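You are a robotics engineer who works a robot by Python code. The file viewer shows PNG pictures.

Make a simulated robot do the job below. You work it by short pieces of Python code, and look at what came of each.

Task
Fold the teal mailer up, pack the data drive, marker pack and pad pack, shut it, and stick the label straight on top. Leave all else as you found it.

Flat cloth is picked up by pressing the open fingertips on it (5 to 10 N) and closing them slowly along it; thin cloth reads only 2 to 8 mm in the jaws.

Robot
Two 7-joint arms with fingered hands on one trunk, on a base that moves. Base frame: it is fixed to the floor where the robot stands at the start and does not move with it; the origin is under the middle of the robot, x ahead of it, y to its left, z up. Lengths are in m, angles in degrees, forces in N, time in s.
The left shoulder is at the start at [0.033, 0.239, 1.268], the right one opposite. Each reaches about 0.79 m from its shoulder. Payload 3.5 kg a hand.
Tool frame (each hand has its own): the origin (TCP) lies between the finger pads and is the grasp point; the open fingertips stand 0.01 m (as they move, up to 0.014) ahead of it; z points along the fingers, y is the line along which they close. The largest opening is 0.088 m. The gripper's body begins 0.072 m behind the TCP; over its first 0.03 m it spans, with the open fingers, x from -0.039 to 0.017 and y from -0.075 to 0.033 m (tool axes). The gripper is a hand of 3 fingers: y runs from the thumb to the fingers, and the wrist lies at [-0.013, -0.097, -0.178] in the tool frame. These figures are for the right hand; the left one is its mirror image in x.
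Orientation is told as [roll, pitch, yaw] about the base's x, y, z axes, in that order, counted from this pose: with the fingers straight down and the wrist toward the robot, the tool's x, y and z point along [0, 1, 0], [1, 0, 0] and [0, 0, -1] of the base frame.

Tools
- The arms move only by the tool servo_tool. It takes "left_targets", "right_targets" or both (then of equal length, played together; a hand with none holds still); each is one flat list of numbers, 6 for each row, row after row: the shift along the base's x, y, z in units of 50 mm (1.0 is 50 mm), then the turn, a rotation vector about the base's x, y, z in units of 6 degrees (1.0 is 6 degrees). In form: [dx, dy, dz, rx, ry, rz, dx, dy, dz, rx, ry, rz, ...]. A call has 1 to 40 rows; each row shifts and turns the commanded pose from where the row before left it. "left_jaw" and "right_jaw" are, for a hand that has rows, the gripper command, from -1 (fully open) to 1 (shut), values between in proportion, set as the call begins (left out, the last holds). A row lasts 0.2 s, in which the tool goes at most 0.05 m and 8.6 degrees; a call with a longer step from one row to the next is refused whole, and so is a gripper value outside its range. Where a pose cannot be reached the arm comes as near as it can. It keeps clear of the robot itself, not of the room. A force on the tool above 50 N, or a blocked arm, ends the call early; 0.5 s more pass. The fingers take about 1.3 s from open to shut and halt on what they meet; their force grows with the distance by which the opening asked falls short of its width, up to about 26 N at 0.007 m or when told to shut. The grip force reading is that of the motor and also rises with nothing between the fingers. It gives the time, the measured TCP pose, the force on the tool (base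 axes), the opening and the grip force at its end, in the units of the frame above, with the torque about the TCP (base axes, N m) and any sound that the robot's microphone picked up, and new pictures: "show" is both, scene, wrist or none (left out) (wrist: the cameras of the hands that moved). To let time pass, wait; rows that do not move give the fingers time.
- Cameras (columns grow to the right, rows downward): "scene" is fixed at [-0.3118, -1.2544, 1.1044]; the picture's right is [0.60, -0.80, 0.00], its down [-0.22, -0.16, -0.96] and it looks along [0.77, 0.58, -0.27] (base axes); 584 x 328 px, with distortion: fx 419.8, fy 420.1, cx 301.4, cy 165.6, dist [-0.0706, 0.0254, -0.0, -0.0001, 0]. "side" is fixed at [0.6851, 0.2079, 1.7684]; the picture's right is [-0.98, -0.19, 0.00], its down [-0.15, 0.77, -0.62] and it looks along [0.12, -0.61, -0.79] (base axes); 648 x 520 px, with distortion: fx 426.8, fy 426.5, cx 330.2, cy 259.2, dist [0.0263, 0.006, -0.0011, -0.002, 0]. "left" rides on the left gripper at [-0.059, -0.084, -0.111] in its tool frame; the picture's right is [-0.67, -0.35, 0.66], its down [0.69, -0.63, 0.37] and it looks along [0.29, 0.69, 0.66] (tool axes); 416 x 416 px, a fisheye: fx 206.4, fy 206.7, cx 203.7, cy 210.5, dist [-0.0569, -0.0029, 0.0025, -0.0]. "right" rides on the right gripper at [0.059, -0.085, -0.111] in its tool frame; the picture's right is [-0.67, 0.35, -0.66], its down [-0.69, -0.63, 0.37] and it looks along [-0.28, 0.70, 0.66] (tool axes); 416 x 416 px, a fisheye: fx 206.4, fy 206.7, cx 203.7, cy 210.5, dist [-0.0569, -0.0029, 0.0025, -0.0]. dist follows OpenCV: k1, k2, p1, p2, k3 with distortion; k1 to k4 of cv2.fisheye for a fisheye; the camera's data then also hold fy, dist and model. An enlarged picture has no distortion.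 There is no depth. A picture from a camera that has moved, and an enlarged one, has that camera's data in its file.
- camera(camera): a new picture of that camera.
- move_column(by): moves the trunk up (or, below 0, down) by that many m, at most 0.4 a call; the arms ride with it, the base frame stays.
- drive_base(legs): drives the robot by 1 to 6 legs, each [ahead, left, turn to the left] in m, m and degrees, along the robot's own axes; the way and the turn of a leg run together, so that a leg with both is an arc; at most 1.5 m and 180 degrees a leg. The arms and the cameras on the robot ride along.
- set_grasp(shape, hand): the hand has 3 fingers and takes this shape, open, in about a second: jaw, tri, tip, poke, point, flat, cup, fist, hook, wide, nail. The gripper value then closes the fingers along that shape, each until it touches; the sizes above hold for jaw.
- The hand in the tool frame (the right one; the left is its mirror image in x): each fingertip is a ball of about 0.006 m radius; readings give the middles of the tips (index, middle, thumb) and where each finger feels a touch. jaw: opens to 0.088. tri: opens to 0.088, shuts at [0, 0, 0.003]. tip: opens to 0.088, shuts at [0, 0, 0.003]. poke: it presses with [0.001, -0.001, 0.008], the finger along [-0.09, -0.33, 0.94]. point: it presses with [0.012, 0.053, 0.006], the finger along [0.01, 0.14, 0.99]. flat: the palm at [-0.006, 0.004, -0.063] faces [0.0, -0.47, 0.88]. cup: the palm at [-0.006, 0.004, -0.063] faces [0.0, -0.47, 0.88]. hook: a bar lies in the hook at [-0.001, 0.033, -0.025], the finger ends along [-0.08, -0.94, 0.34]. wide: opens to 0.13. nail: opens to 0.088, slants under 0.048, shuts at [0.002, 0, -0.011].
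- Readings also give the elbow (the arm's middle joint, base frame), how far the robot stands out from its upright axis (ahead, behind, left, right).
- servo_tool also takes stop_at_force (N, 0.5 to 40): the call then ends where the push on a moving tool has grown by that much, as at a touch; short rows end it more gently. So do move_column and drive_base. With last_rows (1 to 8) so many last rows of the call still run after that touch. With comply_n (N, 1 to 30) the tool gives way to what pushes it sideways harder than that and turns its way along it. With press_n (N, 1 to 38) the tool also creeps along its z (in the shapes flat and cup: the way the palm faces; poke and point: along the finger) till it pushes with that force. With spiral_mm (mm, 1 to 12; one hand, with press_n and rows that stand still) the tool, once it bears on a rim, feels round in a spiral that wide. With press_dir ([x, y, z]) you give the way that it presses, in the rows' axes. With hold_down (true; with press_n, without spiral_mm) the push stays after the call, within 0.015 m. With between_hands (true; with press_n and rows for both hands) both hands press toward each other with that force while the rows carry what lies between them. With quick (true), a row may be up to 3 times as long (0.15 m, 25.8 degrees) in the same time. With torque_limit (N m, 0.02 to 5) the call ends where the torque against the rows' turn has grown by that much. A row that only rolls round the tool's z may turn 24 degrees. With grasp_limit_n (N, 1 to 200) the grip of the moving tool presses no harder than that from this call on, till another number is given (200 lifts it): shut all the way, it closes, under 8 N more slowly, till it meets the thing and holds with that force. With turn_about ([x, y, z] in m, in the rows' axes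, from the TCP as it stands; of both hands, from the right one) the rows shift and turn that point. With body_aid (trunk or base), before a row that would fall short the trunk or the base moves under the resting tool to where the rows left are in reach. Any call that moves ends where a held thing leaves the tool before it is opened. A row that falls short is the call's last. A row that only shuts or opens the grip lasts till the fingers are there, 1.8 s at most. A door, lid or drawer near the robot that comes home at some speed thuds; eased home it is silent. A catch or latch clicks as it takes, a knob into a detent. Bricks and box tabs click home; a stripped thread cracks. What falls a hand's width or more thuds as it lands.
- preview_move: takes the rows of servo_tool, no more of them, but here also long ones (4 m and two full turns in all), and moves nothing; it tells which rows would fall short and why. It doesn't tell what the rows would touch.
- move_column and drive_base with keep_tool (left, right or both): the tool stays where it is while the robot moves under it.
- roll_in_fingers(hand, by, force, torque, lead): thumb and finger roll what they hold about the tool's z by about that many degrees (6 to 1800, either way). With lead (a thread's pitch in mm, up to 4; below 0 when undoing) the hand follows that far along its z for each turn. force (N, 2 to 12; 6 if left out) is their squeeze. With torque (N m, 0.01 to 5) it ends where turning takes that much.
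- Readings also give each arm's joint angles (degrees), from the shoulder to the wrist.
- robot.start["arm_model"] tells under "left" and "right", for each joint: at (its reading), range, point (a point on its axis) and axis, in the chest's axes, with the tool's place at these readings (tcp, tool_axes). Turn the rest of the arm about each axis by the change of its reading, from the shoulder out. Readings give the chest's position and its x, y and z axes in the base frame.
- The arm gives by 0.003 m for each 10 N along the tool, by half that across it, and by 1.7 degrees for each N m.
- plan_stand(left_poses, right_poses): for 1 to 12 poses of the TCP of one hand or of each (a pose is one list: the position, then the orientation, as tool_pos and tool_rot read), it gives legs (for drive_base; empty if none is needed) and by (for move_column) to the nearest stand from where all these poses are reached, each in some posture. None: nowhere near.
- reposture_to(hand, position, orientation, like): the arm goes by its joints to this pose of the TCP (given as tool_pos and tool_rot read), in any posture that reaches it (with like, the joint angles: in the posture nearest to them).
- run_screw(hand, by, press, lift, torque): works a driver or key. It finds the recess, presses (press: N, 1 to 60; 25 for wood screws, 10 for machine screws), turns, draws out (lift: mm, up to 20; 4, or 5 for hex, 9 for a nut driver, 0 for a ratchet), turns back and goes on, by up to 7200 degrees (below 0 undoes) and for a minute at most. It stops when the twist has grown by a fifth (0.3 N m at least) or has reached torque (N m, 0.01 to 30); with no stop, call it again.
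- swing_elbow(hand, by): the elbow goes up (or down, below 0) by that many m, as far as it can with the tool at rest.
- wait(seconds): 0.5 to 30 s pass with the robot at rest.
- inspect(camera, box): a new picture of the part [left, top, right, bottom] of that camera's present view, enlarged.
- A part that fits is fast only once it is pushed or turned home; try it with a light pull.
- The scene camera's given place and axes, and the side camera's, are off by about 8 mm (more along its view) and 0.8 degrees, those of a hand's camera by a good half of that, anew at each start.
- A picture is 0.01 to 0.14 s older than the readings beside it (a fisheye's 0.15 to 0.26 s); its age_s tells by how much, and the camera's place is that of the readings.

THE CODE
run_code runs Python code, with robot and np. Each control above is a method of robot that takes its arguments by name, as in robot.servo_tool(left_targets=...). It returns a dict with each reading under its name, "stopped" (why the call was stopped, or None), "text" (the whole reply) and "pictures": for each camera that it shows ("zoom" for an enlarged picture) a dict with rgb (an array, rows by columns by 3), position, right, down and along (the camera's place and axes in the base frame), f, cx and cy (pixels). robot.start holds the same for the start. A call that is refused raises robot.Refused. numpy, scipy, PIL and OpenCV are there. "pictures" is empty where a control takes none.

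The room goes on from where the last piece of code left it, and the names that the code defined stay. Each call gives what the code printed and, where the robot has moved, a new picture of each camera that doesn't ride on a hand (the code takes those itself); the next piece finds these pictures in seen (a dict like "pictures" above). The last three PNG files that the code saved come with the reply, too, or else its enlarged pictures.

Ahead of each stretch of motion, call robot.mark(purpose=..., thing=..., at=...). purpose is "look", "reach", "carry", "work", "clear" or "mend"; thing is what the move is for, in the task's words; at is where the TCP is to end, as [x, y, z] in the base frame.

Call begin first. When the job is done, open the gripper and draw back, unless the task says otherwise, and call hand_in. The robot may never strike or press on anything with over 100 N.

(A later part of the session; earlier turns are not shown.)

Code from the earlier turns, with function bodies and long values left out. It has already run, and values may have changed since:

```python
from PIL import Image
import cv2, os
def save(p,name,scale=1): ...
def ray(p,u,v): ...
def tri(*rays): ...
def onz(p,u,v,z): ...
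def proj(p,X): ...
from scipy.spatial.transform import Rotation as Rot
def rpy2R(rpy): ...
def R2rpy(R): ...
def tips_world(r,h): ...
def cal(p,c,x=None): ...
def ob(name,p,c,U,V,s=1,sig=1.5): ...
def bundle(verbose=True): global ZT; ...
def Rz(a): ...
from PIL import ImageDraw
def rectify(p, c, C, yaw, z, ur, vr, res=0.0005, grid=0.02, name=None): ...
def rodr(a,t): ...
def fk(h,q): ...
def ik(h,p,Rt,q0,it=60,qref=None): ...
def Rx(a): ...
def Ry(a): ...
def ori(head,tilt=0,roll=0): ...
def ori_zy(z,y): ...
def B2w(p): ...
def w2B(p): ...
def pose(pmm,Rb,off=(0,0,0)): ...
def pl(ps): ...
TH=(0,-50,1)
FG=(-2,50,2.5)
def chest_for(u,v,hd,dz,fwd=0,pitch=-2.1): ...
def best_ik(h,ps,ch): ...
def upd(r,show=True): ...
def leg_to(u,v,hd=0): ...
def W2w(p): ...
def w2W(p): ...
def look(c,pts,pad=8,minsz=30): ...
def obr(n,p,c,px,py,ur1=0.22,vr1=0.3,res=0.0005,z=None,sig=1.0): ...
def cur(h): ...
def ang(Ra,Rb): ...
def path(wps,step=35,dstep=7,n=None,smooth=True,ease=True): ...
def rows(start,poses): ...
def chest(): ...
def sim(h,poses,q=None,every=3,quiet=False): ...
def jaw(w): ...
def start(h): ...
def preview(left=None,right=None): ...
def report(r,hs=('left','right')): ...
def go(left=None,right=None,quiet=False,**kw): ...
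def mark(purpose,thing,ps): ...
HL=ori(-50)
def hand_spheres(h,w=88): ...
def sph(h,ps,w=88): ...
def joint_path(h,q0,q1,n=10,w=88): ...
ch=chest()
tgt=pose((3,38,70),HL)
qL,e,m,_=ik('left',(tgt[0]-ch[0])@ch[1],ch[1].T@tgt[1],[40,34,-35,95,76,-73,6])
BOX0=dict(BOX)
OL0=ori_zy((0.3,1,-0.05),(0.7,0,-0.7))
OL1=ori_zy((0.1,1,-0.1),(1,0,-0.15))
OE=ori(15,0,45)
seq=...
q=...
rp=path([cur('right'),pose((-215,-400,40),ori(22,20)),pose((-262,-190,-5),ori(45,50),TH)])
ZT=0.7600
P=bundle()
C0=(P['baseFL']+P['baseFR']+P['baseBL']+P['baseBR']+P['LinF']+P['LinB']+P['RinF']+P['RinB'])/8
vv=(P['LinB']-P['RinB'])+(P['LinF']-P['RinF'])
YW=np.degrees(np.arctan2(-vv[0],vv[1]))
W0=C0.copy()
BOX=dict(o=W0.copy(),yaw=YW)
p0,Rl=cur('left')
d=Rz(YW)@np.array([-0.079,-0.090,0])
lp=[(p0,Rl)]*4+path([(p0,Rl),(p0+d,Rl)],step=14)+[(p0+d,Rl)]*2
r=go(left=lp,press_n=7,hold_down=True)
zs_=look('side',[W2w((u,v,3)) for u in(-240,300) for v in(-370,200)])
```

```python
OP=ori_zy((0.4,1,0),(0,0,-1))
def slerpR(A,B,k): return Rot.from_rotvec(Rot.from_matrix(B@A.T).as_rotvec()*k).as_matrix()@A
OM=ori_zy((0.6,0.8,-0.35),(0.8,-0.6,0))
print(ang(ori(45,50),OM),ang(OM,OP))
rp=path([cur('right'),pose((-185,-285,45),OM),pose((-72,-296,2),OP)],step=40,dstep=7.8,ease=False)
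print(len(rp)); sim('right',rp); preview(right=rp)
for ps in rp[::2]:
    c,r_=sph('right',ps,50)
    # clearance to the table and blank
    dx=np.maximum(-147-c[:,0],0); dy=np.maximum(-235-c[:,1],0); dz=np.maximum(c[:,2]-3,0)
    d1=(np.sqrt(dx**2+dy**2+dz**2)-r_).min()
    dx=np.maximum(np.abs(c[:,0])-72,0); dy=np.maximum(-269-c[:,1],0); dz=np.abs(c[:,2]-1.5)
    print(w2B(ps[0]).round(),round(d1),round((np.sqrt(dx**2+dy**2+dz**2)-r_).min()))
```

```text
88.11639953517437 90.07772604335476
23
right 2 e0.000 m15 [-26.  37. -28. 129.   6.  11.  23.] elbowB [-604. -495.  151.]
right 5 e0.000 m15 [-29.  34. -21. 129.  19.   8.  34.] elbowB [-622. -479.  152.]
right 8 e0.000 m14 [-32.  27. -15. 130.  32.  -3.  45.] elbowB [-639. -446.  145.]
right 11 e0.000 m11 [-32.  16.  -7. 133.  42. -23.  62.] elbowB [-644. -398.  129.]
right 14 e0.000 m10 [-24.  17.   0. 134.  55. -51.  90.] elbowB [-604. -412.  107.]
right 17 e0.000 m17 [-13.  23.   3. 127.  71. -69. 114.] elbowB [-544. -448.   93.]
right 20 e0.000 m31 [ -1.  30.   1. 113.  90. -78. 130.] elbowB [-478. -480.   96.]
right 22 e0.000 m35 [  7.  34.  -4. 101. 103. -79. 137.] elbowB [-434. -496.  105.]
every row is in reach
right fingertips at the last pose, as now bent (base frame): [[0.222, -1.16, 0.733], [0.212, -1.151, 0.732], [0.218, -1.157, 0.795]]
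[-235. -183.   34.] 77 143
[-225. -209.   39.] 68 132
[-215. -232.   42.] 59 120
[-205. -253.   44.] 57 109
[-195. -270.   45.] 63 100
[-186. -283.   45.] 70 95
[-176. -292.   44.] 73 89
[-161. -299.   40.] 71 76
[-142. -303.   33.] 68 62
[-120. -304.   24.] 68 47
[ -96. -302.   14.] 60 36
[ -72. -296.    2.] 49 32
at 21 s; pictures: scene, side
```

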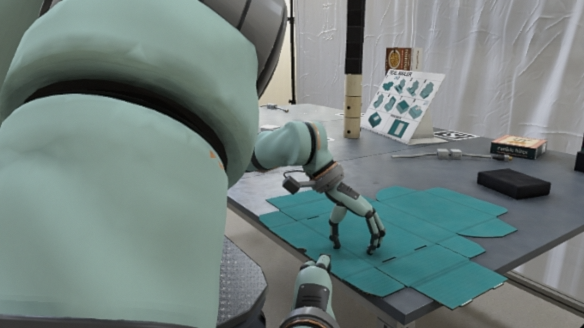

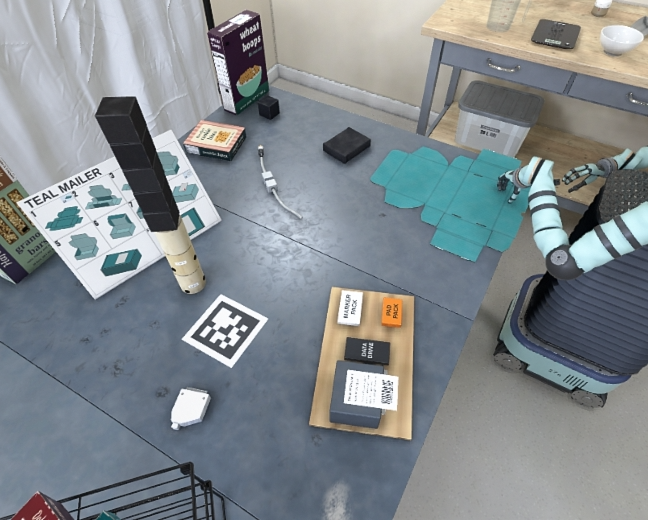

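```python
tgt=pose((-56,-255,2),OP)
rp=path([cur('right'),pose((-185,-285,45),OM),pose((-72,-296,3),OP),tgt],step=25,dstep=8.2,ease=False)
lp=path([cur('left'),pose((-72.5,-52,30),HL)],n=4)
mark('mend','teal mailer',tgt)
r=go(left=lp,right=rp,right_jaw=jaw(34))
zz=look('right',[B2w((u,v,0)) for u in(-90,0) for v in(-275,-220)],pad=40); save(zz,'a.png',2)
```

```text
t 25.7 stopped None
left B [-73.4 -51.2  27.2] z [ 0.  0. -1.] y [ 0.64 -0.77 -0.  ] F_B [ 0.2 -0.  -0.2] w 0.0468 grip 0.0 q [ 39.  33. -43. 116.  61. -85.  39.]
    tips [[-58.0, -77.1, 24.6], [-47.1, -69.0, 23.4], [-93.5, -27.3, 25.5]]
right B [ -56.1 -255.4    3.3] z [0.37 0.93 0.  ] y [ 0.  0. -1.] F_B [ 0.1 -0.2  0.3] w 0.0343 grip 0.0 q [ 10.  30.  -7. 102.  96. -79. 142.]
    tips [[-49.7, -253.9, -19.3], [-63.1, -248.0, -19.9], [-56.1, -253.5, 27.2]]
   | left joints allow a turn about the tool's z of: [270.0, -80.0]
   | right joints allow a turn about the tool's z of: [60.0, -70.0]
at 26 s; pictures: scene, side, a.png
```

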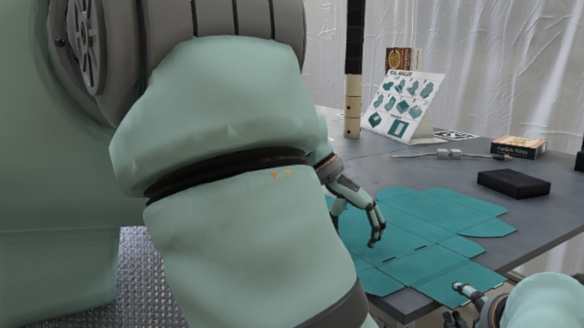

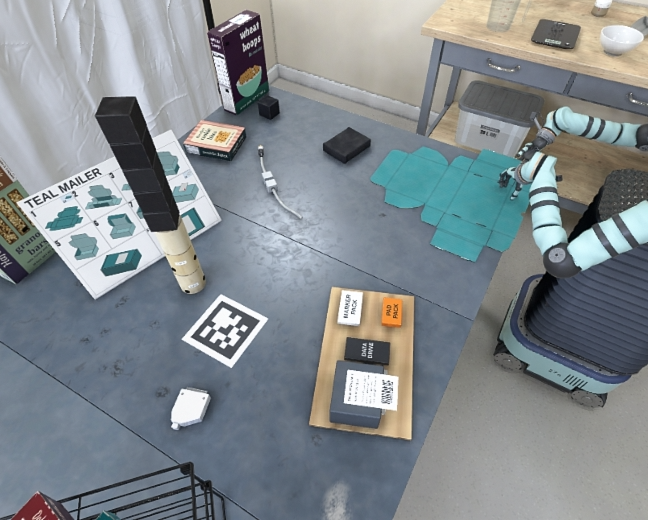

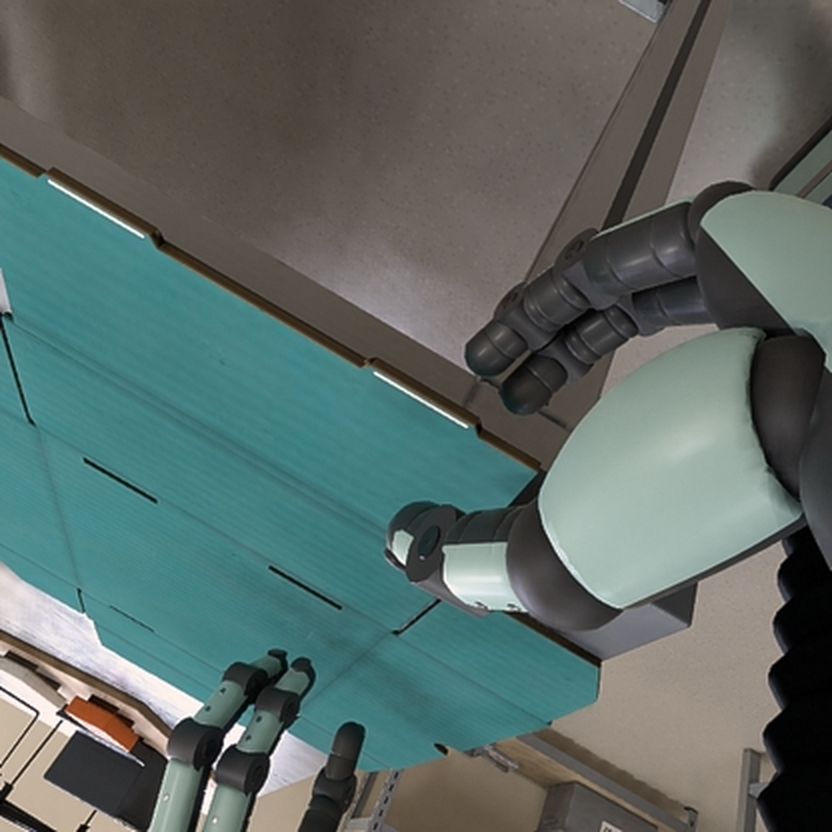

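```python
p0,Rr=cur('right')
r=go(right=[(p0,Rr)],right_jaw=1,grasp_limit_n=12)
d=Rz(YW)@np.array([-0.079,-0.100,0])
mark('carry','teal mailer',p0+d)
p0,Rr=cur('right')
r=go(right=path([(p0,Rr),(p0+d,Rr)],step=14))
zs_=look('side',[W2w((u,v,3)) for u in(-240,300) for v in(-370,200)])
rectify(zs_,'side',W2w((-79,-100,0)),YW,ZT+.003,(-0.18,0.42),(-0.3,0.3),name='a.png')
```

```text
t 28.6 stopped None
left B [-73.5 -51.6  27.2] z [ 0.  0. -1.] y [ 0.64 -0.77 -0.  ] F_B [-0.1 -1.  -0.4] w 0.0468 grip 0.0 q [ 39.  33. -43. 116.  61. -85.  39.]
    tips [[-58.1, -77.5, 24.6], [-47.2, -69.3, 23.4], [-93.6, -27.7, 25.5]]
right B [ -55.7 -255.     3. ] z [0.37 0.93 0.  ] y [ 0. -0. -1.] F_B [ 0.2  0.7 -0.5] w 0.0 grip 12.3 q [ 10.  29.  -7. 102.  96. -78. 142.]
    tips [[-50.0, -253.8, -1.3], [-62.3, -248.1, -1.2], [-55.2, -253.4, 10.2]]
   | left_mean force: [-0.03, 0.07, 0.07]
   | right_mean force: [-0.02, 0.0, -0.13]
   | right_touch: [[0.0046, 0.0005, 0.0029], [-0.0091, 0.0009, 0.0038], [0.0003, -0.0031, 0.002]]
   | right joints allow a turn about the tool's z of: [60.0, -70.0]
t 31.4 stopped None
left B [-74.  -54.1  26.7] z [ 0.  0. -1.] y [ 0.64 -0.77 -0.  ] F_B [-0.7 -0.2 -1.3] w 0.0468 grip 0.1 q [ 39.  33. -43. 115.  61. -85.  39.]
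    tips [[-58.6, -80.0, 24.1], [-47.7, -71.8, 22.9], [-94.1, -30.2, 25.0]]
right B [-135.1 -355.4    2.6] z [0.37 0.93 0.  ] y [ 0.01  0.   -1.  ] F_B [ 0.4  0.  -0.7] w 0.0005 grip 11.8 q [ -6.  38.   5. 107. 112. -82. 130.]
    tips [[-129.4, -354.2, -1.7], [-142.1, -349.8, -1.5], [-134.6, -353.8, 9.8]]
   | right_touch: [[0.0053, 0.0004, 0.0026], [-0.0082, 0.0006, 0.0032], [0.0003, -0.0028, 0.0005]]
   | right joints allow a turn about the tool's z of: [60.0, -150.0]
at 31 s; pictures: scene, side, a.png
```

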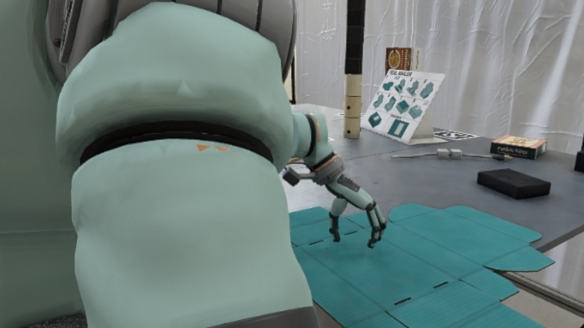

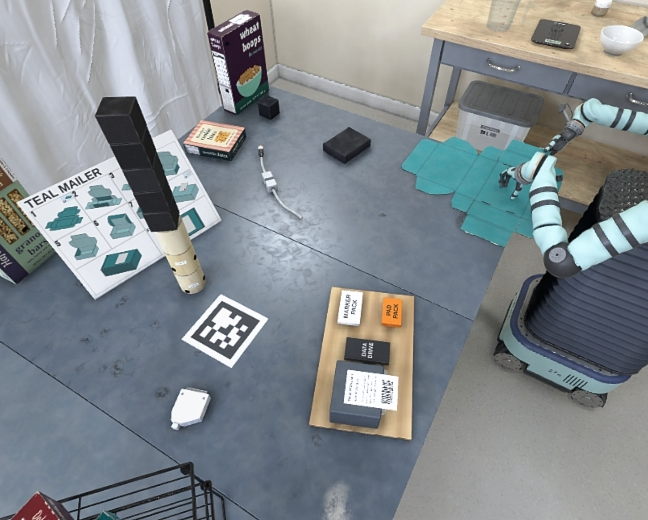

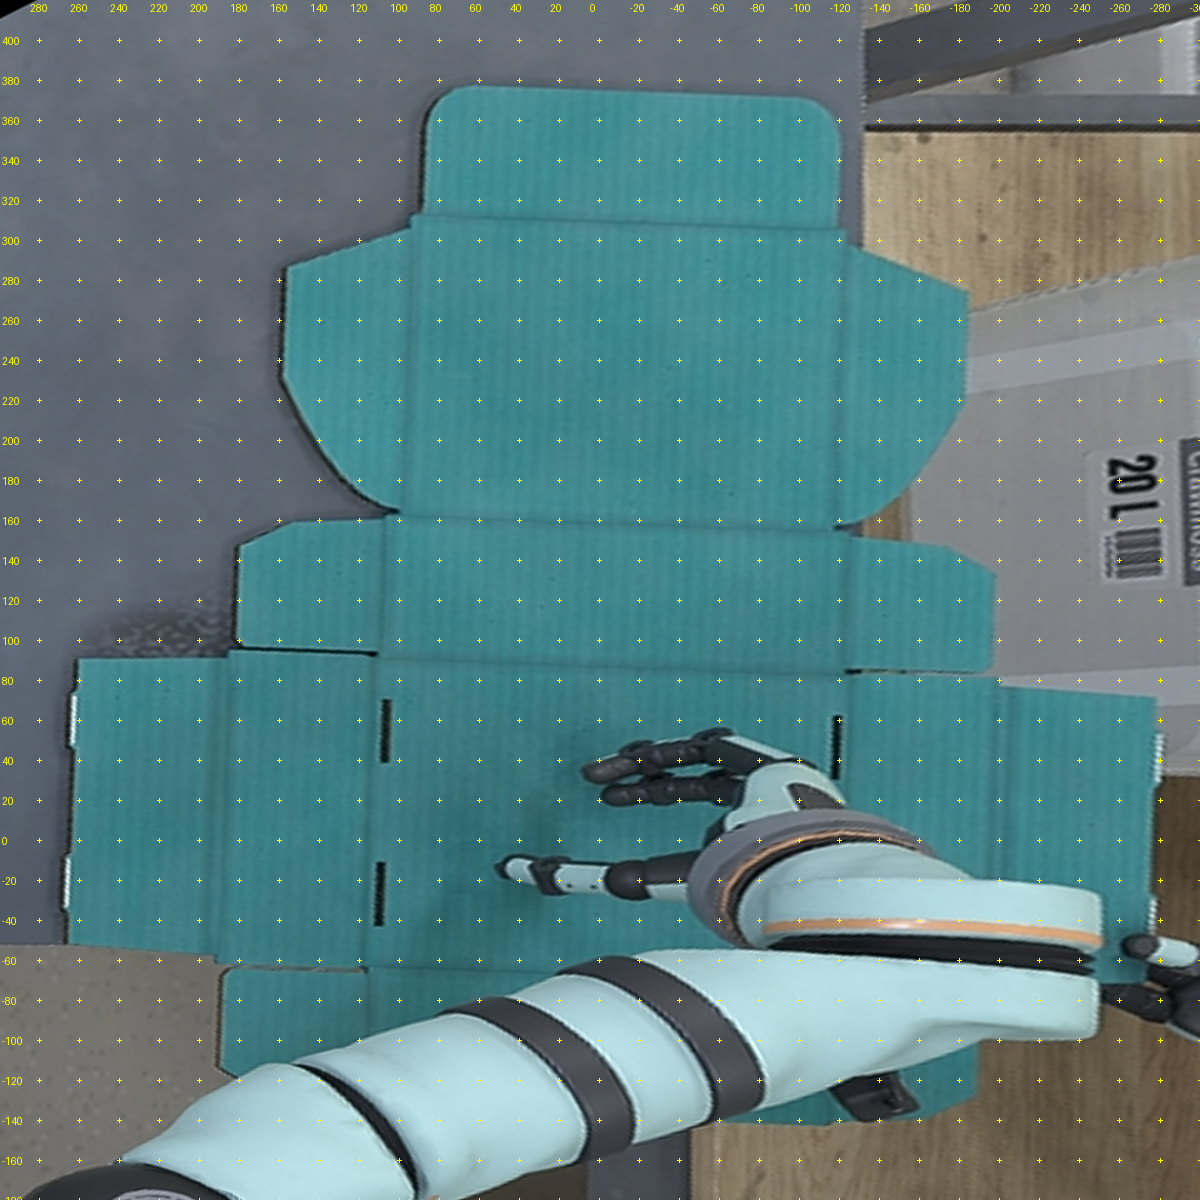

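```python
p0,Rr=cur('right'); d=Rz(YW)@np.array([-0.008,-0.002,-0.002])
mark('carry','teal mailer',p0+d)
r=go(right=path([(p0,Rr),(p0+d,Rz(4)@Rr)],n=4),grasp_limit_n=20)
zs_=look('side',[W2w((u,v,3)) for u in(-240,300) for v in(-370,200)])
rectify(zs_,'side',W2w((-79,-100,0)),YW,ZT+.003,(-0.18,0.42),(-0.3,0.3),name='a.png')
```

```text
t 32.6 stopped None
left B [-74.  -54.1  26.6] z [ 0.  0. -1.] y [ 0.64 -0.77 -0.  ] F_B [ 0.5  0.4 -0.4] w 0.0468 grip 0.0 q [ 39.  33. -43. 115.  61. -85.  39.]
    tips [[-58.6, -80.0, 24.0], [-47.7, -71.8, 22.8], [-94.1, -30.2, 24.9]]
right B [-142.5 -357.2    1.9] z [0.31 0.95 0.  ] y [ 0.  0. -1.] F_B [ 0.2  0.5 -0.1] w 0.0001 grip 20.0 q [ -6.  39.   5. 105. 115. -86. 127.]
    tips [[-139.3, -357.4, -0.1], [-147.2, -352.5, -1.5], [-140.6, -355.3, 8.3]]
   | right_touch: [[0.0002, 0.0033, 0.0015], [-0.0029, 0.0027, 0.0032], [0.0012, -0.0041, 0.0015]]
   | right joints allow a turn about the tool's z of: [60.0, -140.0]
at 33 s; pictures: scene, side, a.png
```

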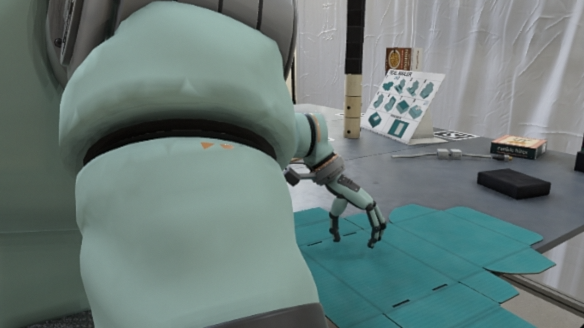

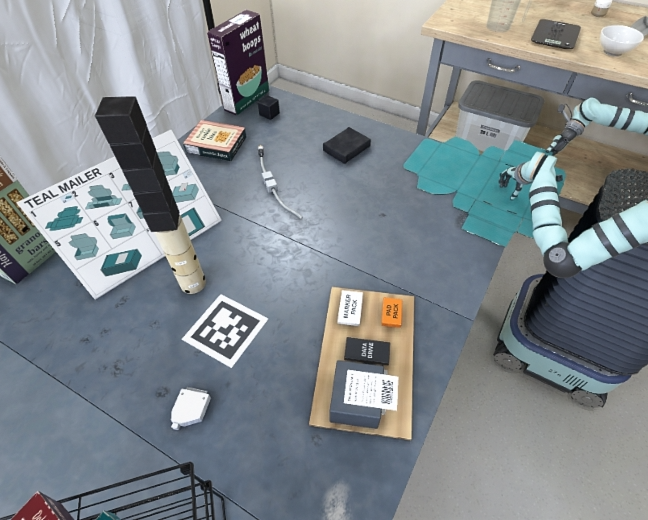

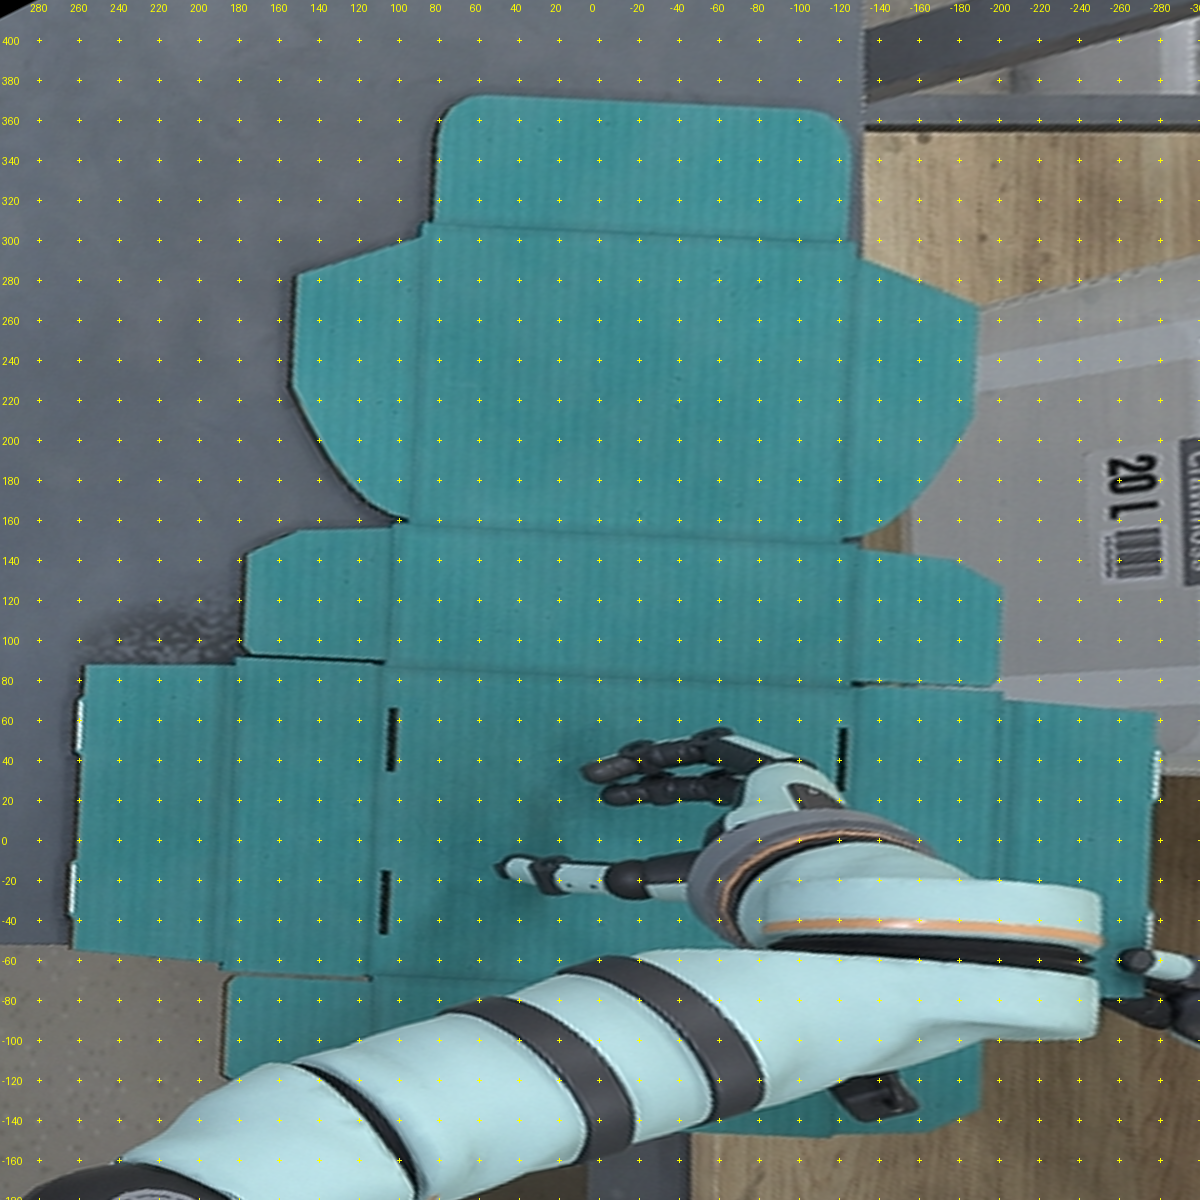

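```python
def mir(poly,su=1,sv=1): return [(su*a,sv*b) for a,b in poly]
EAR=[(79.5,115),(79.5,183),(82,187.5),(130,187.5),(142,163),(145,115)]
DUST=[(149,107.5),(153,122),(163,135),(180,149),(214,169),(269,169),(291,107.5)]
PAN={'base':(None,None,[(-76.5,-117.5),(76.5,-117.5),(76.5,117.5),(-76.5,117.5)]),
 'front':('base',((-76.5,0),(0,1)),[(-76.5,-115.5),(-147,-115.5),(-147,115.5),(-76.5,115.5)]),
 'back':('base',((76.5,0),(0,-1)),[(76.5,-115.5),(147.5,-115.5),(147.5,115.5),(76.5,115.5)]),
 'lid':('back',((147.5,0),(0,-1)),[(147.5,-107.5),(298,-107.5),(298,107.5),(147.5,107.5)]),
 'flap':('lid',((298,0),(0,-1)),[(298,-102.5),(345,-102.5),(357,-97),(363,-85),(363,85),(357,97),(345,102.5),(298,102.5)])}
for s,n in((1,'L'),(-1,'R')):
    PAN['fear'+n]=('front',((0,115*s),(s,0)),mir(EAR,-1,s)); PAN['bear'+n]=('back',((0,115*s),(s,0)),mir(EAR,1,s))
    PAN['dust'+n]=('lid',((0,107.5*s),(s,0)),mir(DUST,1,s))
    PAN['out'+n]=('base',((0,117.5*s),(s,0)),mir([(-78,117.5),(-78,190),(78,190),(78,117.5)],1,s))
    PAN['sp'+n]=('out'+n,((0,190*s),(s,0)),mir([(-74,190),(-74,196.3),(74,196.3),(74,190)],1,s))
    PAN['in'+n]=('sp'+n,((0,196.3*s),(s,0)),mir([(-74,196.3),(-71,266),(71,266),(74,196.3)],1,s))
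ANG={k:0. for k in PAN}
def ptf(k,A=None):
    A=A or ANG; par,hg,_=PAN[k]
    if par is None: return np.eye(3),np.zeros(3)
    R,t=ptf(par,A); c=np.array([*hg[0],1.5]); Ri=rodr(np.array([*hg[1],0.]),np.radians(A[k]))
    return R@Ri,t+R@(c-Ri@c)
def ppt(k,u,v,z=1.5,A=None):
    R,t=ptf(k,A); return R@np.array([u,v,z])+t
def overlay(p,c,name=None,scale=2,A=None,z=1.5,only=None,pts=()):
    im=Image.fromarray(np.asarray(p['rgb']).astype(np.uint8)); im=im.resize((int(im.width*scale),int(im.height*scale)),Image.LANCZOS); d=ImageDraw.Draw(im); q=cal(p,c)
    for k in (only or PAN):
        X=[ppt(k,a,b,z,A) for a,b in PAN[k][2]]; X=X+[X[0]]
        Y=np.array([B2w(X[i]*(1-t)+X[i+1]*t) for i in range(len(X)-1) for t in np.linspace(0,1,6)])
        if ((Y-q['position'])@q['along']).min()<0.005 and 'dist' not in q: continue
        px=(proj(q,Y)+.5)*scale-.5; d.line([tuple(x) for x in px],fill=(255,60,60),width=1)
    for X in pts:
        x,y=(proj(q,B2w(X))[0]+.5)*scale-.5; d.ellipse([x-3,y-3,x+3,y+3],outline=(255,255,0))
    if name: im.save(name)
    return im
BOX=dict(o=W2w((-79+4.4,-100-6.4,0)),yaw=YW-2.6)
overlay(zs_,'side','a.png',z=3)
zc=robot.inspect(camera='scene',box=[280,190,570,328])['pictures']['zoom']; overlay(zc,'scene','b.png',z=3)
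```

```text
at 33 s; pictures: a.png, b.png
```

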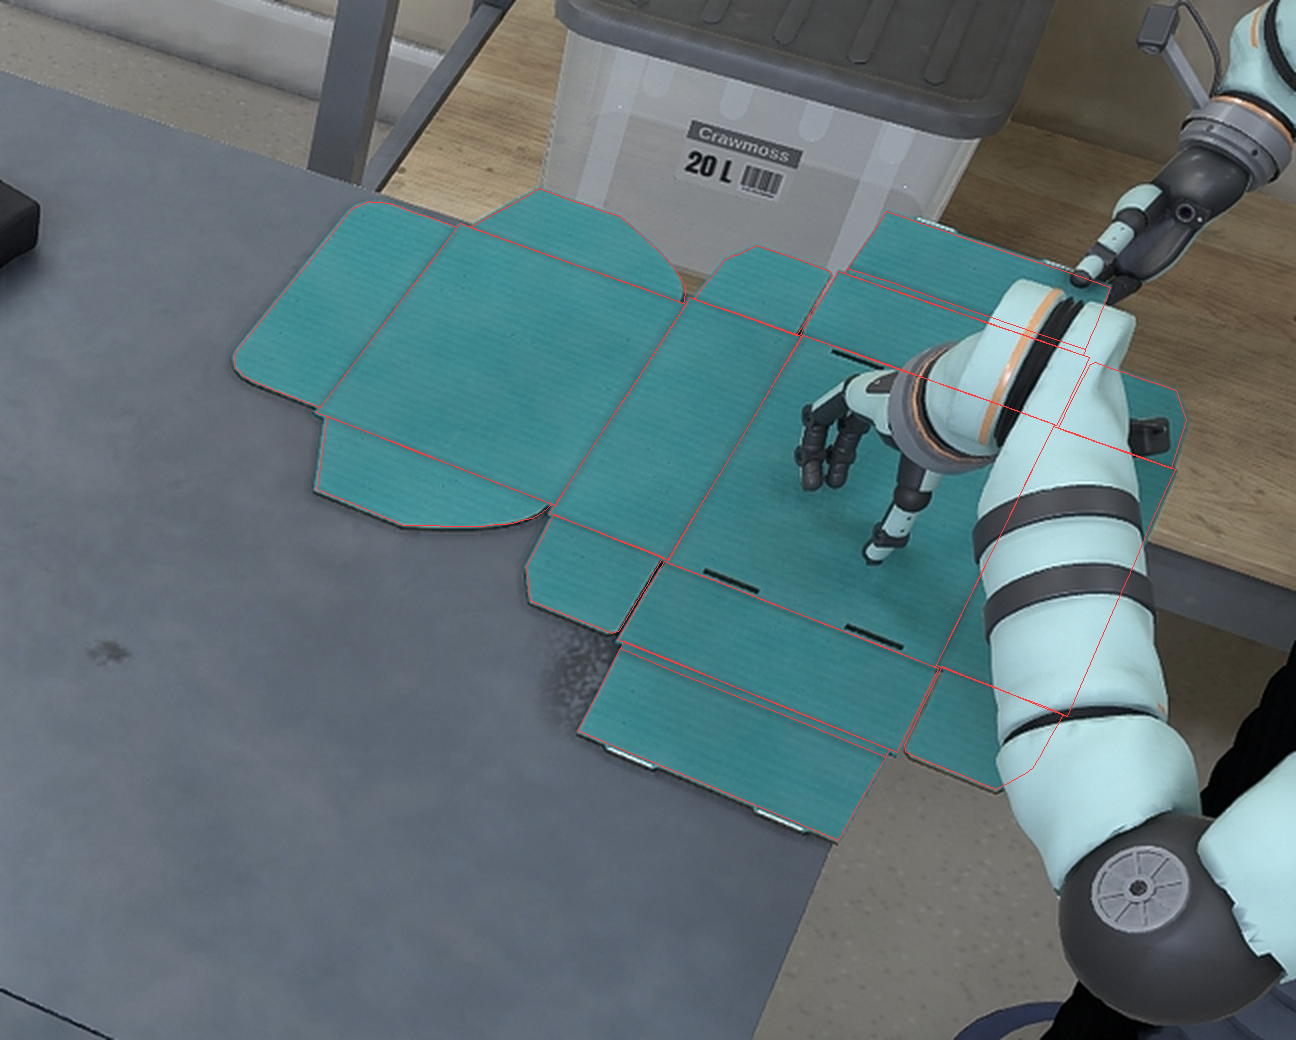

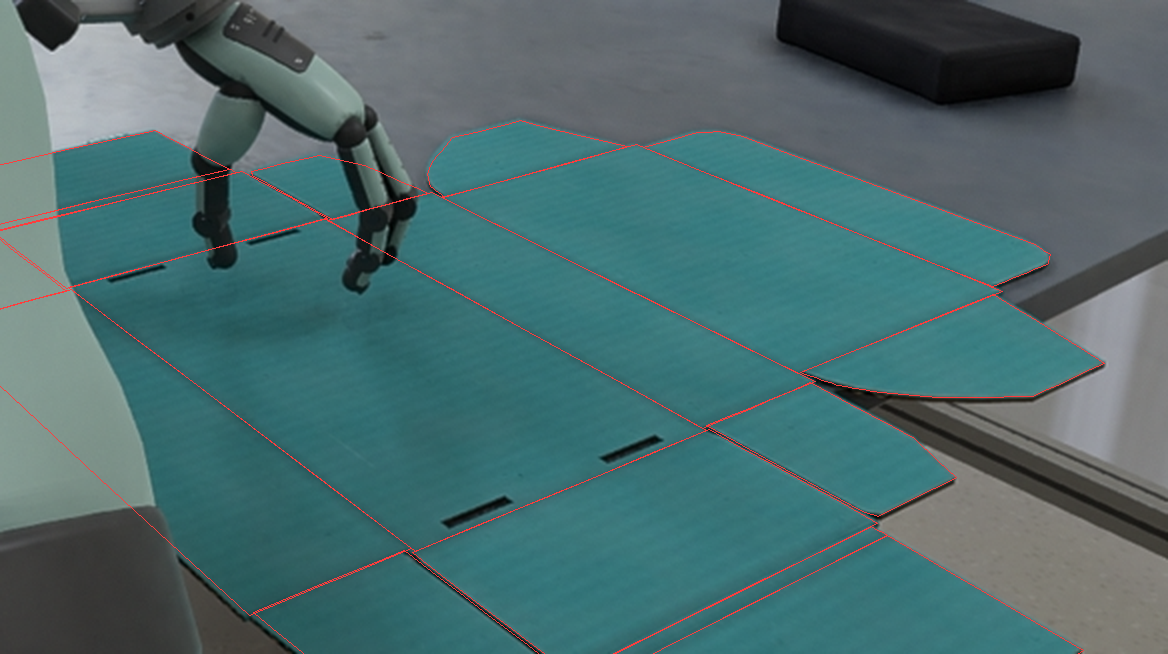

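```python
p0,Rl=cur('left'); b=w2B(p0); print(b)
tgt=(B2w((b[0]-2,b[1]-2,14.0)),Rl)
mark('work','teal mailer',tgt)
go(left=path([cur('left'),tgt],n=2,ease=False),quiet=True)
r=go(left=[cur('left')]*5,press_n=14,hold_down=True)
def clear(h,ps,w,A=None,skip=()):
    """least distance of the hand's spheres to each panel"""
    c,r_=sph(h,ps,w); out={}
    for k in PAN:
        if k in skip: continue
        R,t=ptf(k,A); l=(c-t)@R; poly=np.array(PAN[k][2],np.float32)
        d2=np.array([max(0,-cv2.pointPolygonTest(poly,(float(a),float(b)),True)) for a,b in l[:,:2]])
        dd=np.hypot(d2,np.maximum(np.abs(l[:,2]-1.5)-1.5,0))-r_; i=dd.argmin(); out[k]=(round(dd[i]),int(i))
    cw=w2W(np.array([B2w(x) for x in c]))
    dd=np.sqrt(np.maximum(-132-cw[:,0],0)**2+np.maximum(-234-cw[:,1],0)**2+np.maximum(cw[:,2],0)**2)-r_; out['table']=(round(dd.min()),int(dd.argmin()))
    return dict(sorted(out.items(),key=lambda kv:kv[1])[:3])
def hh(pl_,wl,pr,wr):
    a,ra=sph('left',pl_,wl); b,rb=sph('right',pr,wr); return round((np.linalg.norm(a[:,None]-b[None],axis=2)-ra[:,None]-rb[None]).min())
for a in(100,110,115,120,125): print(a,clear('left',cur('left'),47,{**ANG,'back':a},skip=('base',)),clear('left',cur('left'),47,{**ANG,'front':a+15},skip=('base',)))
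```

```text
[-1.7848 52.2821 26.6198]
t 35.0 stopped None
left B [-4.1 50.2 12.5] z [ 0. -0. -1.] y [ 0.68 -0.74  0.  ] F_B [ 1.1  2.8 14.2] w 0.0479 grip 0.1 q [ 38.  32. -44. 114.  59. -82.  38.]
    tips [[11.8, 25.3, 8.3], [21.7, 35.7, 9.4], [-25.2, 72.6, 10.1]]
right B [ -57.2 -252.2    0.6] z [0.26 0.96 0.  ] y [ 0.  0. -1.] F_B [-0.8  0.7  1.4] w 0.0001 grip 19.7 q [ -6.  39.   5. 105. 115. -86. 127.]
    tips [[-51.9, -251.7, -2.3], [-65.0, -246.6, -2.9], [-56.6, -250.3, 7.6]]
   | left_mean force: [1.58, 0.86, 12.53]
   | left_touch: [[-0.0081, 0.0306, 0.01], [0.0073, 0.0287, 0.0101], [-0.003, -0.0338, 0.009]]
   | right_mean force: [0.81, 0.14, -0.05]
   | right_touch: [[0.0045, -0.0002, 0.0023], [-0.009, 0.0006, 0.0028], [0.0003, -0.0034, 0.0019]]
   | left joints allow a turn about the tool's z of: [270.0, -80.0]
100 {'table': (4, 12), 'back': (29, 28), 'lid': (32, 32)} {'front': (4, 10), 'table': (4, 12), 'fearL': (29, 10)}
110 {'table': (4, 12), 'dustL': (13, 47), 'lid': (15, 47)} {'front': (-5, 9), 'table': (4, 12), 'fearL': (27, 9)}
115 {'dustL': (-4, 47), 'lid': (-3, 47), 'flap': (-1, 47)} {'front': (-7, 9), 'table': (4, 12), 'fearL': (27, 9)}
120 {'dustL': (-22, 46), 'lid': (-18, 46), 'flap': (-16, 47)} {'front': (-9, 8), 'table': (4, 12), 'fearL': (27, 9)}
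125 {'dustL': (-38, 46), 'lid': (-33, 45), 'flap': (-25, 46)} {'front': (-8, 6), 'table': (4, 12), 'fearL': (28, 8)}
at 35 s; pictures: scene, side
```

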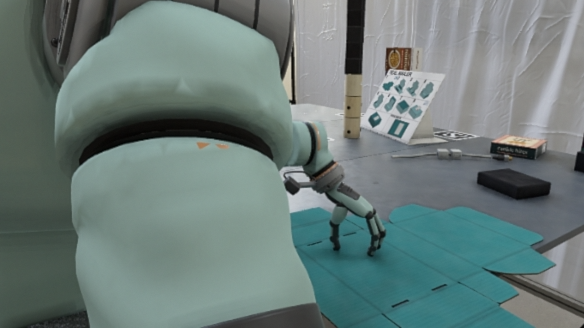

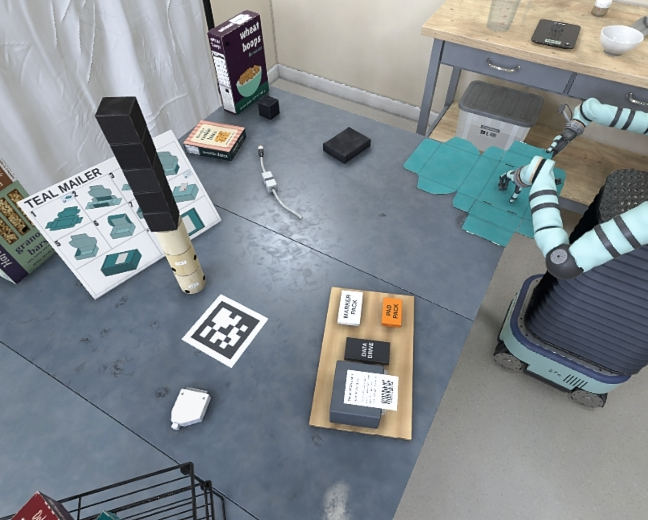

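```python
def fg(w): return (-2,w/2+6.3,3)
def th(w): return (0,-(w/2+6.8),2.5)
OL0=ori_zy((0.3,0.95,0),(0.45,0,-0.89)); OL1=ori_zy((0.05,1,-0.1),(1,0,-0.05))
def lidpose(a,w=56,v=-131,gap=8.5):
    R=slerpR(OL0,OL1,np.clip(a/105,0,1)); return pose(ppt('back',243,v,1.5-gap,{**ANG,'back':a}),R,fg(w))
p0,Rr=cur('right')
app=path([cur('right'),pose((0,-268,0),Rz(-BOX['yaw'])@Rr),pose((110,-250,0),slerpR(Rz(-BOX['yaw'])@Rr,OL0,0.5)),lidpose(0,v=-170,gap=20),lidpose(0,v=-134,gap=13)],step=38)
for ps in app: print(w2B(ps[0]).round(),clear('right',ps,56))
sw=[lidpose(a) for a in(0,4,10,18,27,36,43,46)]
for a in(0,10,30,60,90,112): print(a,clear('right',lidpose(a),56,{**ANG,'back':a}),hh(cur('left'),47,lidpose(a),56))
preview(right=app+sw+[lidpose(a) for a in(60,75,90,100,112)])
```

```text
[ -34. -262.    0.] {'inR': (25, 0), 'spR': (63, 23), 'outR': (68, 23)}
[  -9. -268.    0.] {'inR': (25, 0), 'spR': (68, 23), 'outR': (74, 23)}
[  18. -267.    0.] {'inR': (25, 0), 'spR': (69, 23), 'outR': (74, 23)}
[  49. -265.    0.] {'inR': (25, 0), 'spR': (66, 0), 'outR': (72, 0)}
[  82. -259.    0.] {'inR': (25, 0), 'spR': (60, 0), 'outR': (66, 0)}
[ 115. -248.    0.] {'inR': (32, 39), 'bearR': (58, 0), 'spR': (60, 0)}
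[ 149. -232.    1.] {'inR': (40, 41), 'bearR': (45, 0), 'outR': (73, 0)}
[ 181. -213.    4.] {'dustR': (49, 12), 'inR': (49, 44), 'bearR': (50, 0)}
[ 207. -193.    8.] {'dustR': (29, 12), 'inR': (54, 44), 'bearR': (63, 0)}
[ 224. -176.   11.] {'dustR': (14, 12), 'table': (52, 23), 'inR': (61, 44)}
[ 232. -159.   15.] {'dustR': (7, 12), 'table': (36, 23), 'lid': (49, 23)}
[ 230. -133.   20.] {'dustR': (0, 20), 'table': (9, 23), 'lid': (22, 23)}
0 {'dustR': (-5, 20), 'table': (6, 23), 'lid': (18, 23)} 226
10 {'dustR': (-5, 20), 'table': (16, 23), 'lid': (18, 23)} 223
30 {'dustR': (-5, 20), 'lid': (18, 23), 'flap': (51, 12)} 217
60 {'dustR': (-7, 31), 'lid': (18, 23), 'flap': (50, 12)} 199
90 {'dustR': (-6, 31), 'lid': (18, 23), 'flap': (50, 12)} 178
112 {'dustR': (-5, 31), 'lid': (18, 23), 'flap': (51, 12)} 166
every row is in reach
right fingertips at the last pose, as now bent (base frame): [[0.22, -1.097, 0.928], [0.219, -1.097, 0.914], [0.21, -1.093, 0.923]]
at 35 s; pictures: scene, side
```

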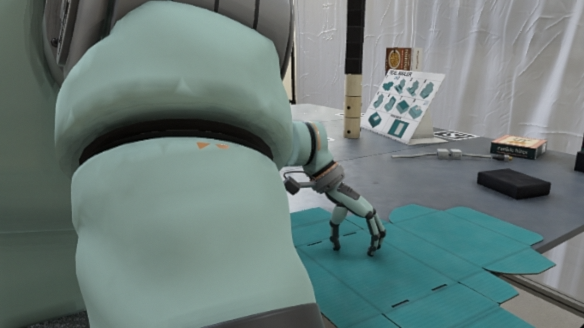

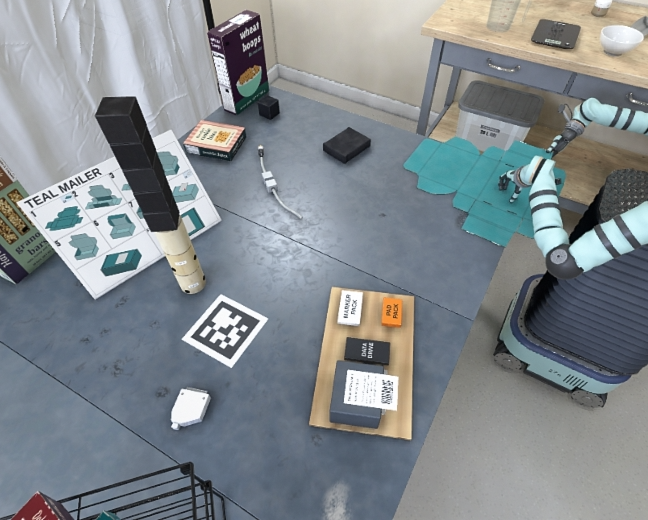

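```python
W_=28
OL0=ori_zy((0.3,0.95,0.03),(0.35,0,-0.94))
app=path([cur('right'),pose((0,-266,1),Rz(-BOX['yaw'])@Rr),pose((110,-250,1),slerpR(Rz(-BOX['yaw'])@Rr,OL0,0.5)),lidpose(0,W_,v=-180,gap=18),lidpose(0,W_,v=-133,gap=15)],step=36)
print([clear('right',ps,W_) for ps in app[-3:]])
for a in(0,10,30,60,90,112): print(a,clear('right',lidpose(a,W_),W_,{**ANG,'back':a}))
mark('reach','teal mailer back wall',app[-1])
go(right=[cur('right')]*2+app,right_jaw=jaw(W_),quiet=True)
mark('work','teal mailer back wall',lidpose(112,W_))
sw=[lidpose(a,W_,v=v) for a,v in((0,-132),(4,-131),(10,-129),(18,-128),(27,-128),(36,-128),(43,-128),(46,-128))]
r=go(right=sw+[sw[-1]]*3)
ANG['back']=46
def views(boxpts=None,sc=1.6):
    pts=boxpts if boxpts is not None else [B2w(ppt(k,a,b)) for k in PAN for a,b in PAN[k][2]]
    global vS,vC
    vS=look('side',pts); overlay(vS,'side','a.png',sc)
    vC=look('scene',pts); overlay(vC,'scene','b.png',2)
views()
```

```text
[{'dustR': (13, 12), 'table': (55, 23), 'lid': (67, 23)}, {'dustR': (7, 12), 'table': (35, 23), 'lid': (47, 23)}, {'dustR': (5, 12), 'table': (8, 23), 'lid': (22, 23)}]
0 {'dustR': (-2, 12), 'table': (6, 23), 'lid': (17, 23)}
10 {'dustR': (-1, 12), 'lid': (17, 23), 'table': (17, 23)}
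30 {'dustR': (0, 12), 'lid': (18, 23), 'flap': (51, 12)}
60 {'dustR': (1, 23), 'lid': (18, 23), 'flap': (50, 12)}
90 {'dustR': (-1, 23), 'lid': (18, 23), 'flap': (50, 12)}
112 {'dustR': (-2, 23), 'lid': (18, 23), 'flap': (46, 0)}
t 42.4 stopped None
left B [-4.  50.9 12.9] z [ 0.01 -0.   -1.  ] y [ 0.67 -0.74  0.01] F_B [ 0.5 -0.8 14.8] w 0.0472 grip 0.1 q [ 38.  33. -44. 114.  58. -82.  37.]
    tips [[12.6, 25.1, 9.9], [23.3, 34.9, 10.9], [-25.0, 72.8, 10.5]]
right B [ 183.2 -129.3  129.7] z [0.17 0.98 0.02] y [ 0.75 -0.12 -0.65] F_B [ 1.4  0.2 -1.5] w 0.0277 grip 0.1 q [ 33.  25.  -3.  87.  88. -63.  97.]
    tips [[202.3, -130.0, 120.5], [192.7, -126.6, 110.2], [167.5, -122.9, 143.6]]
   | left_mean force: [-0.13, -1.6, 12.86]
   | left_touch: [[-0.008, 0.0322, 0.0099], [0.0069, 0.0296, 0.0099], [-0.0039, -0.034, 0.0088]]
   | right_mean force: [0.67, -0.82, -1.35]
   | right_touch: [[0.0054, 0.0151, 0.0024], [-0.0088, 0.0153, 0.0037], -]
   | right joints allow a turn about the tool's z of: [90.0, -110.0]
at 42 s; pictures: scene, side, a.png, b.png
```

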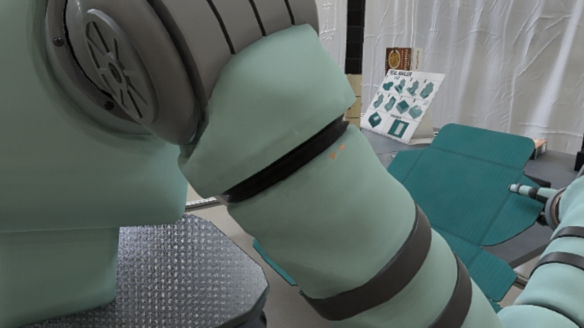

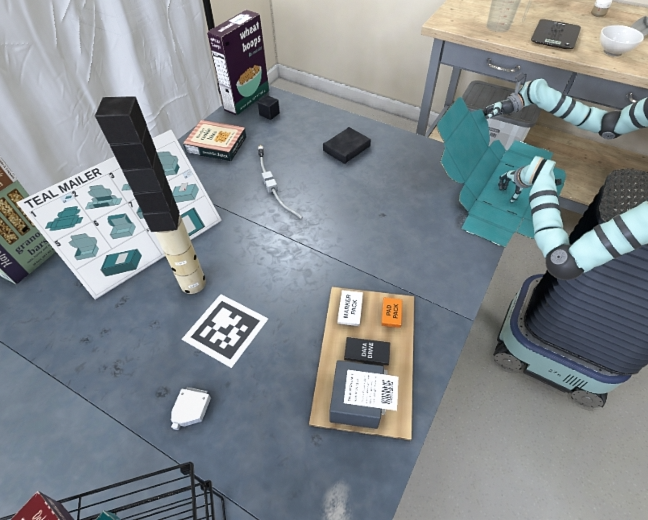

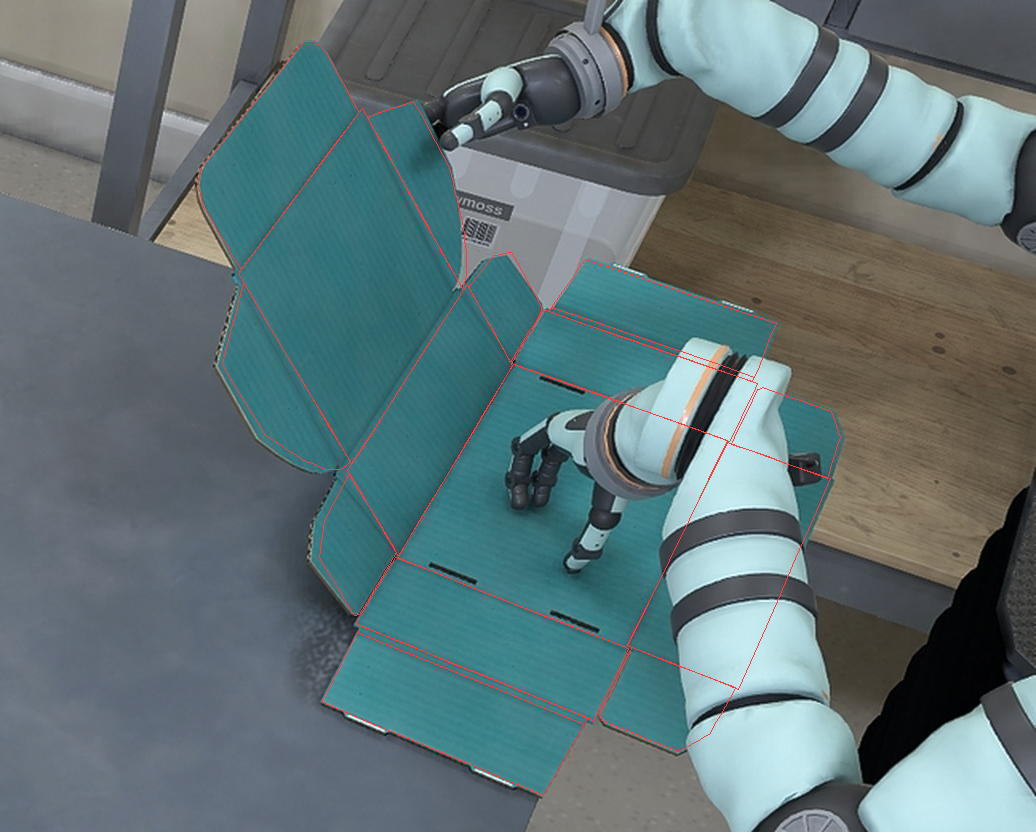

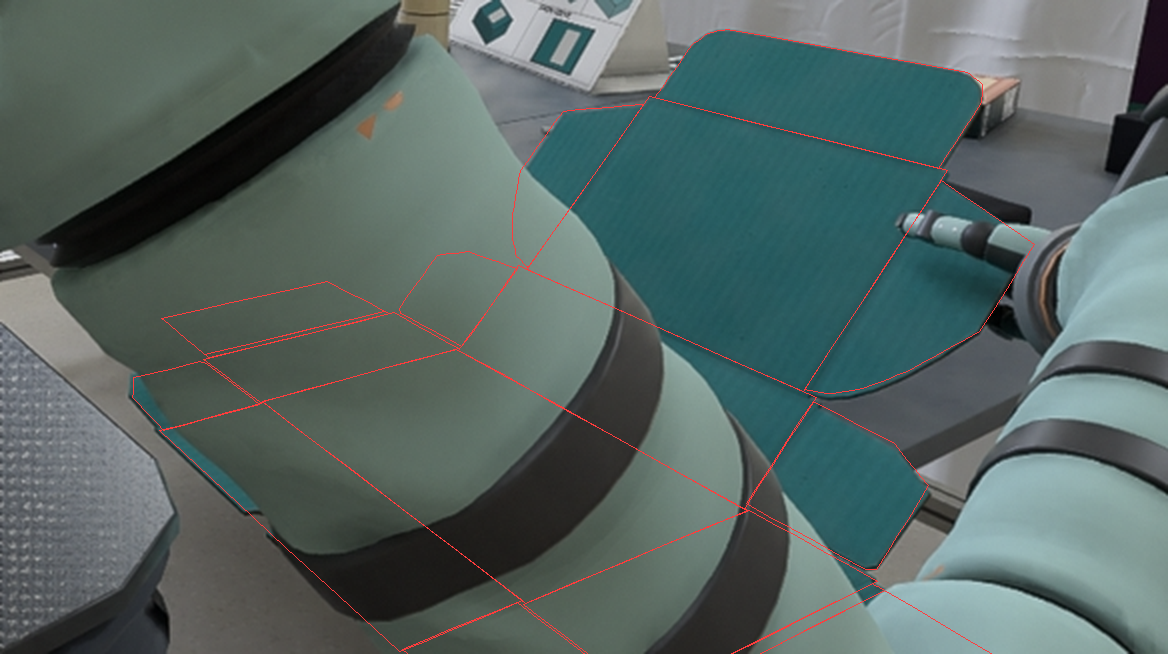

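```python
sw=[lidpose(a,W_,v=-128) for a in(51,59,68,77,86,95,102,107,110)]
r=go(right=sw+[sw[-1]]*3)
ANG['back']=107; ANG['lid']=5
views()
```

```text
t 45.3 stopped None
left B [-3.6 50.6 13. ] z [ 0.01 -0.   -1.  ] y [ 0.67 -0.74  0.01] F_B [-0.7  0.1 14.3] w 0.0479 grip 0.0 q [ 38.  32. -44. 114.  59. -82.  37.]
    tips [[13.1, 24.9, 10.0], [23.7, 34.7, 10.9], [-23.9, 75.5, 9.8]]
right B [   6.9 -129.1  165.1] z [ 0.05  0.99 -0.1 ] y [ 1.   -0.06 -0.04] F_B [ 0.8 -1.   0.1] w 0.0279 grip 0.0 q [  4.  22.   3. 124.  92. -55.  57.]
    tips [[27.5, -126.7, 171.1], [26.4, -126.6, 154.6], [-14.3, -124.1, 165.3]]
   | left_mean force: [-0.13, -0.86, 14.04]
   | left_touch: [[-0.0085, 0.032, 0.0094], [0.007, 0.0288, 0.0101], [-0.0015, -0.0351, 0.0095]]
   | right_mean force: [0.83, -0.57, 0.3]
   | right_touch: [-, [-0.0106, 0.0157, 0.0047], -]
   | right joints allow a turn about the tool's z of: [130.0, -100.0]
at 45 s; pictures: scene, side, a.png, b.png
```

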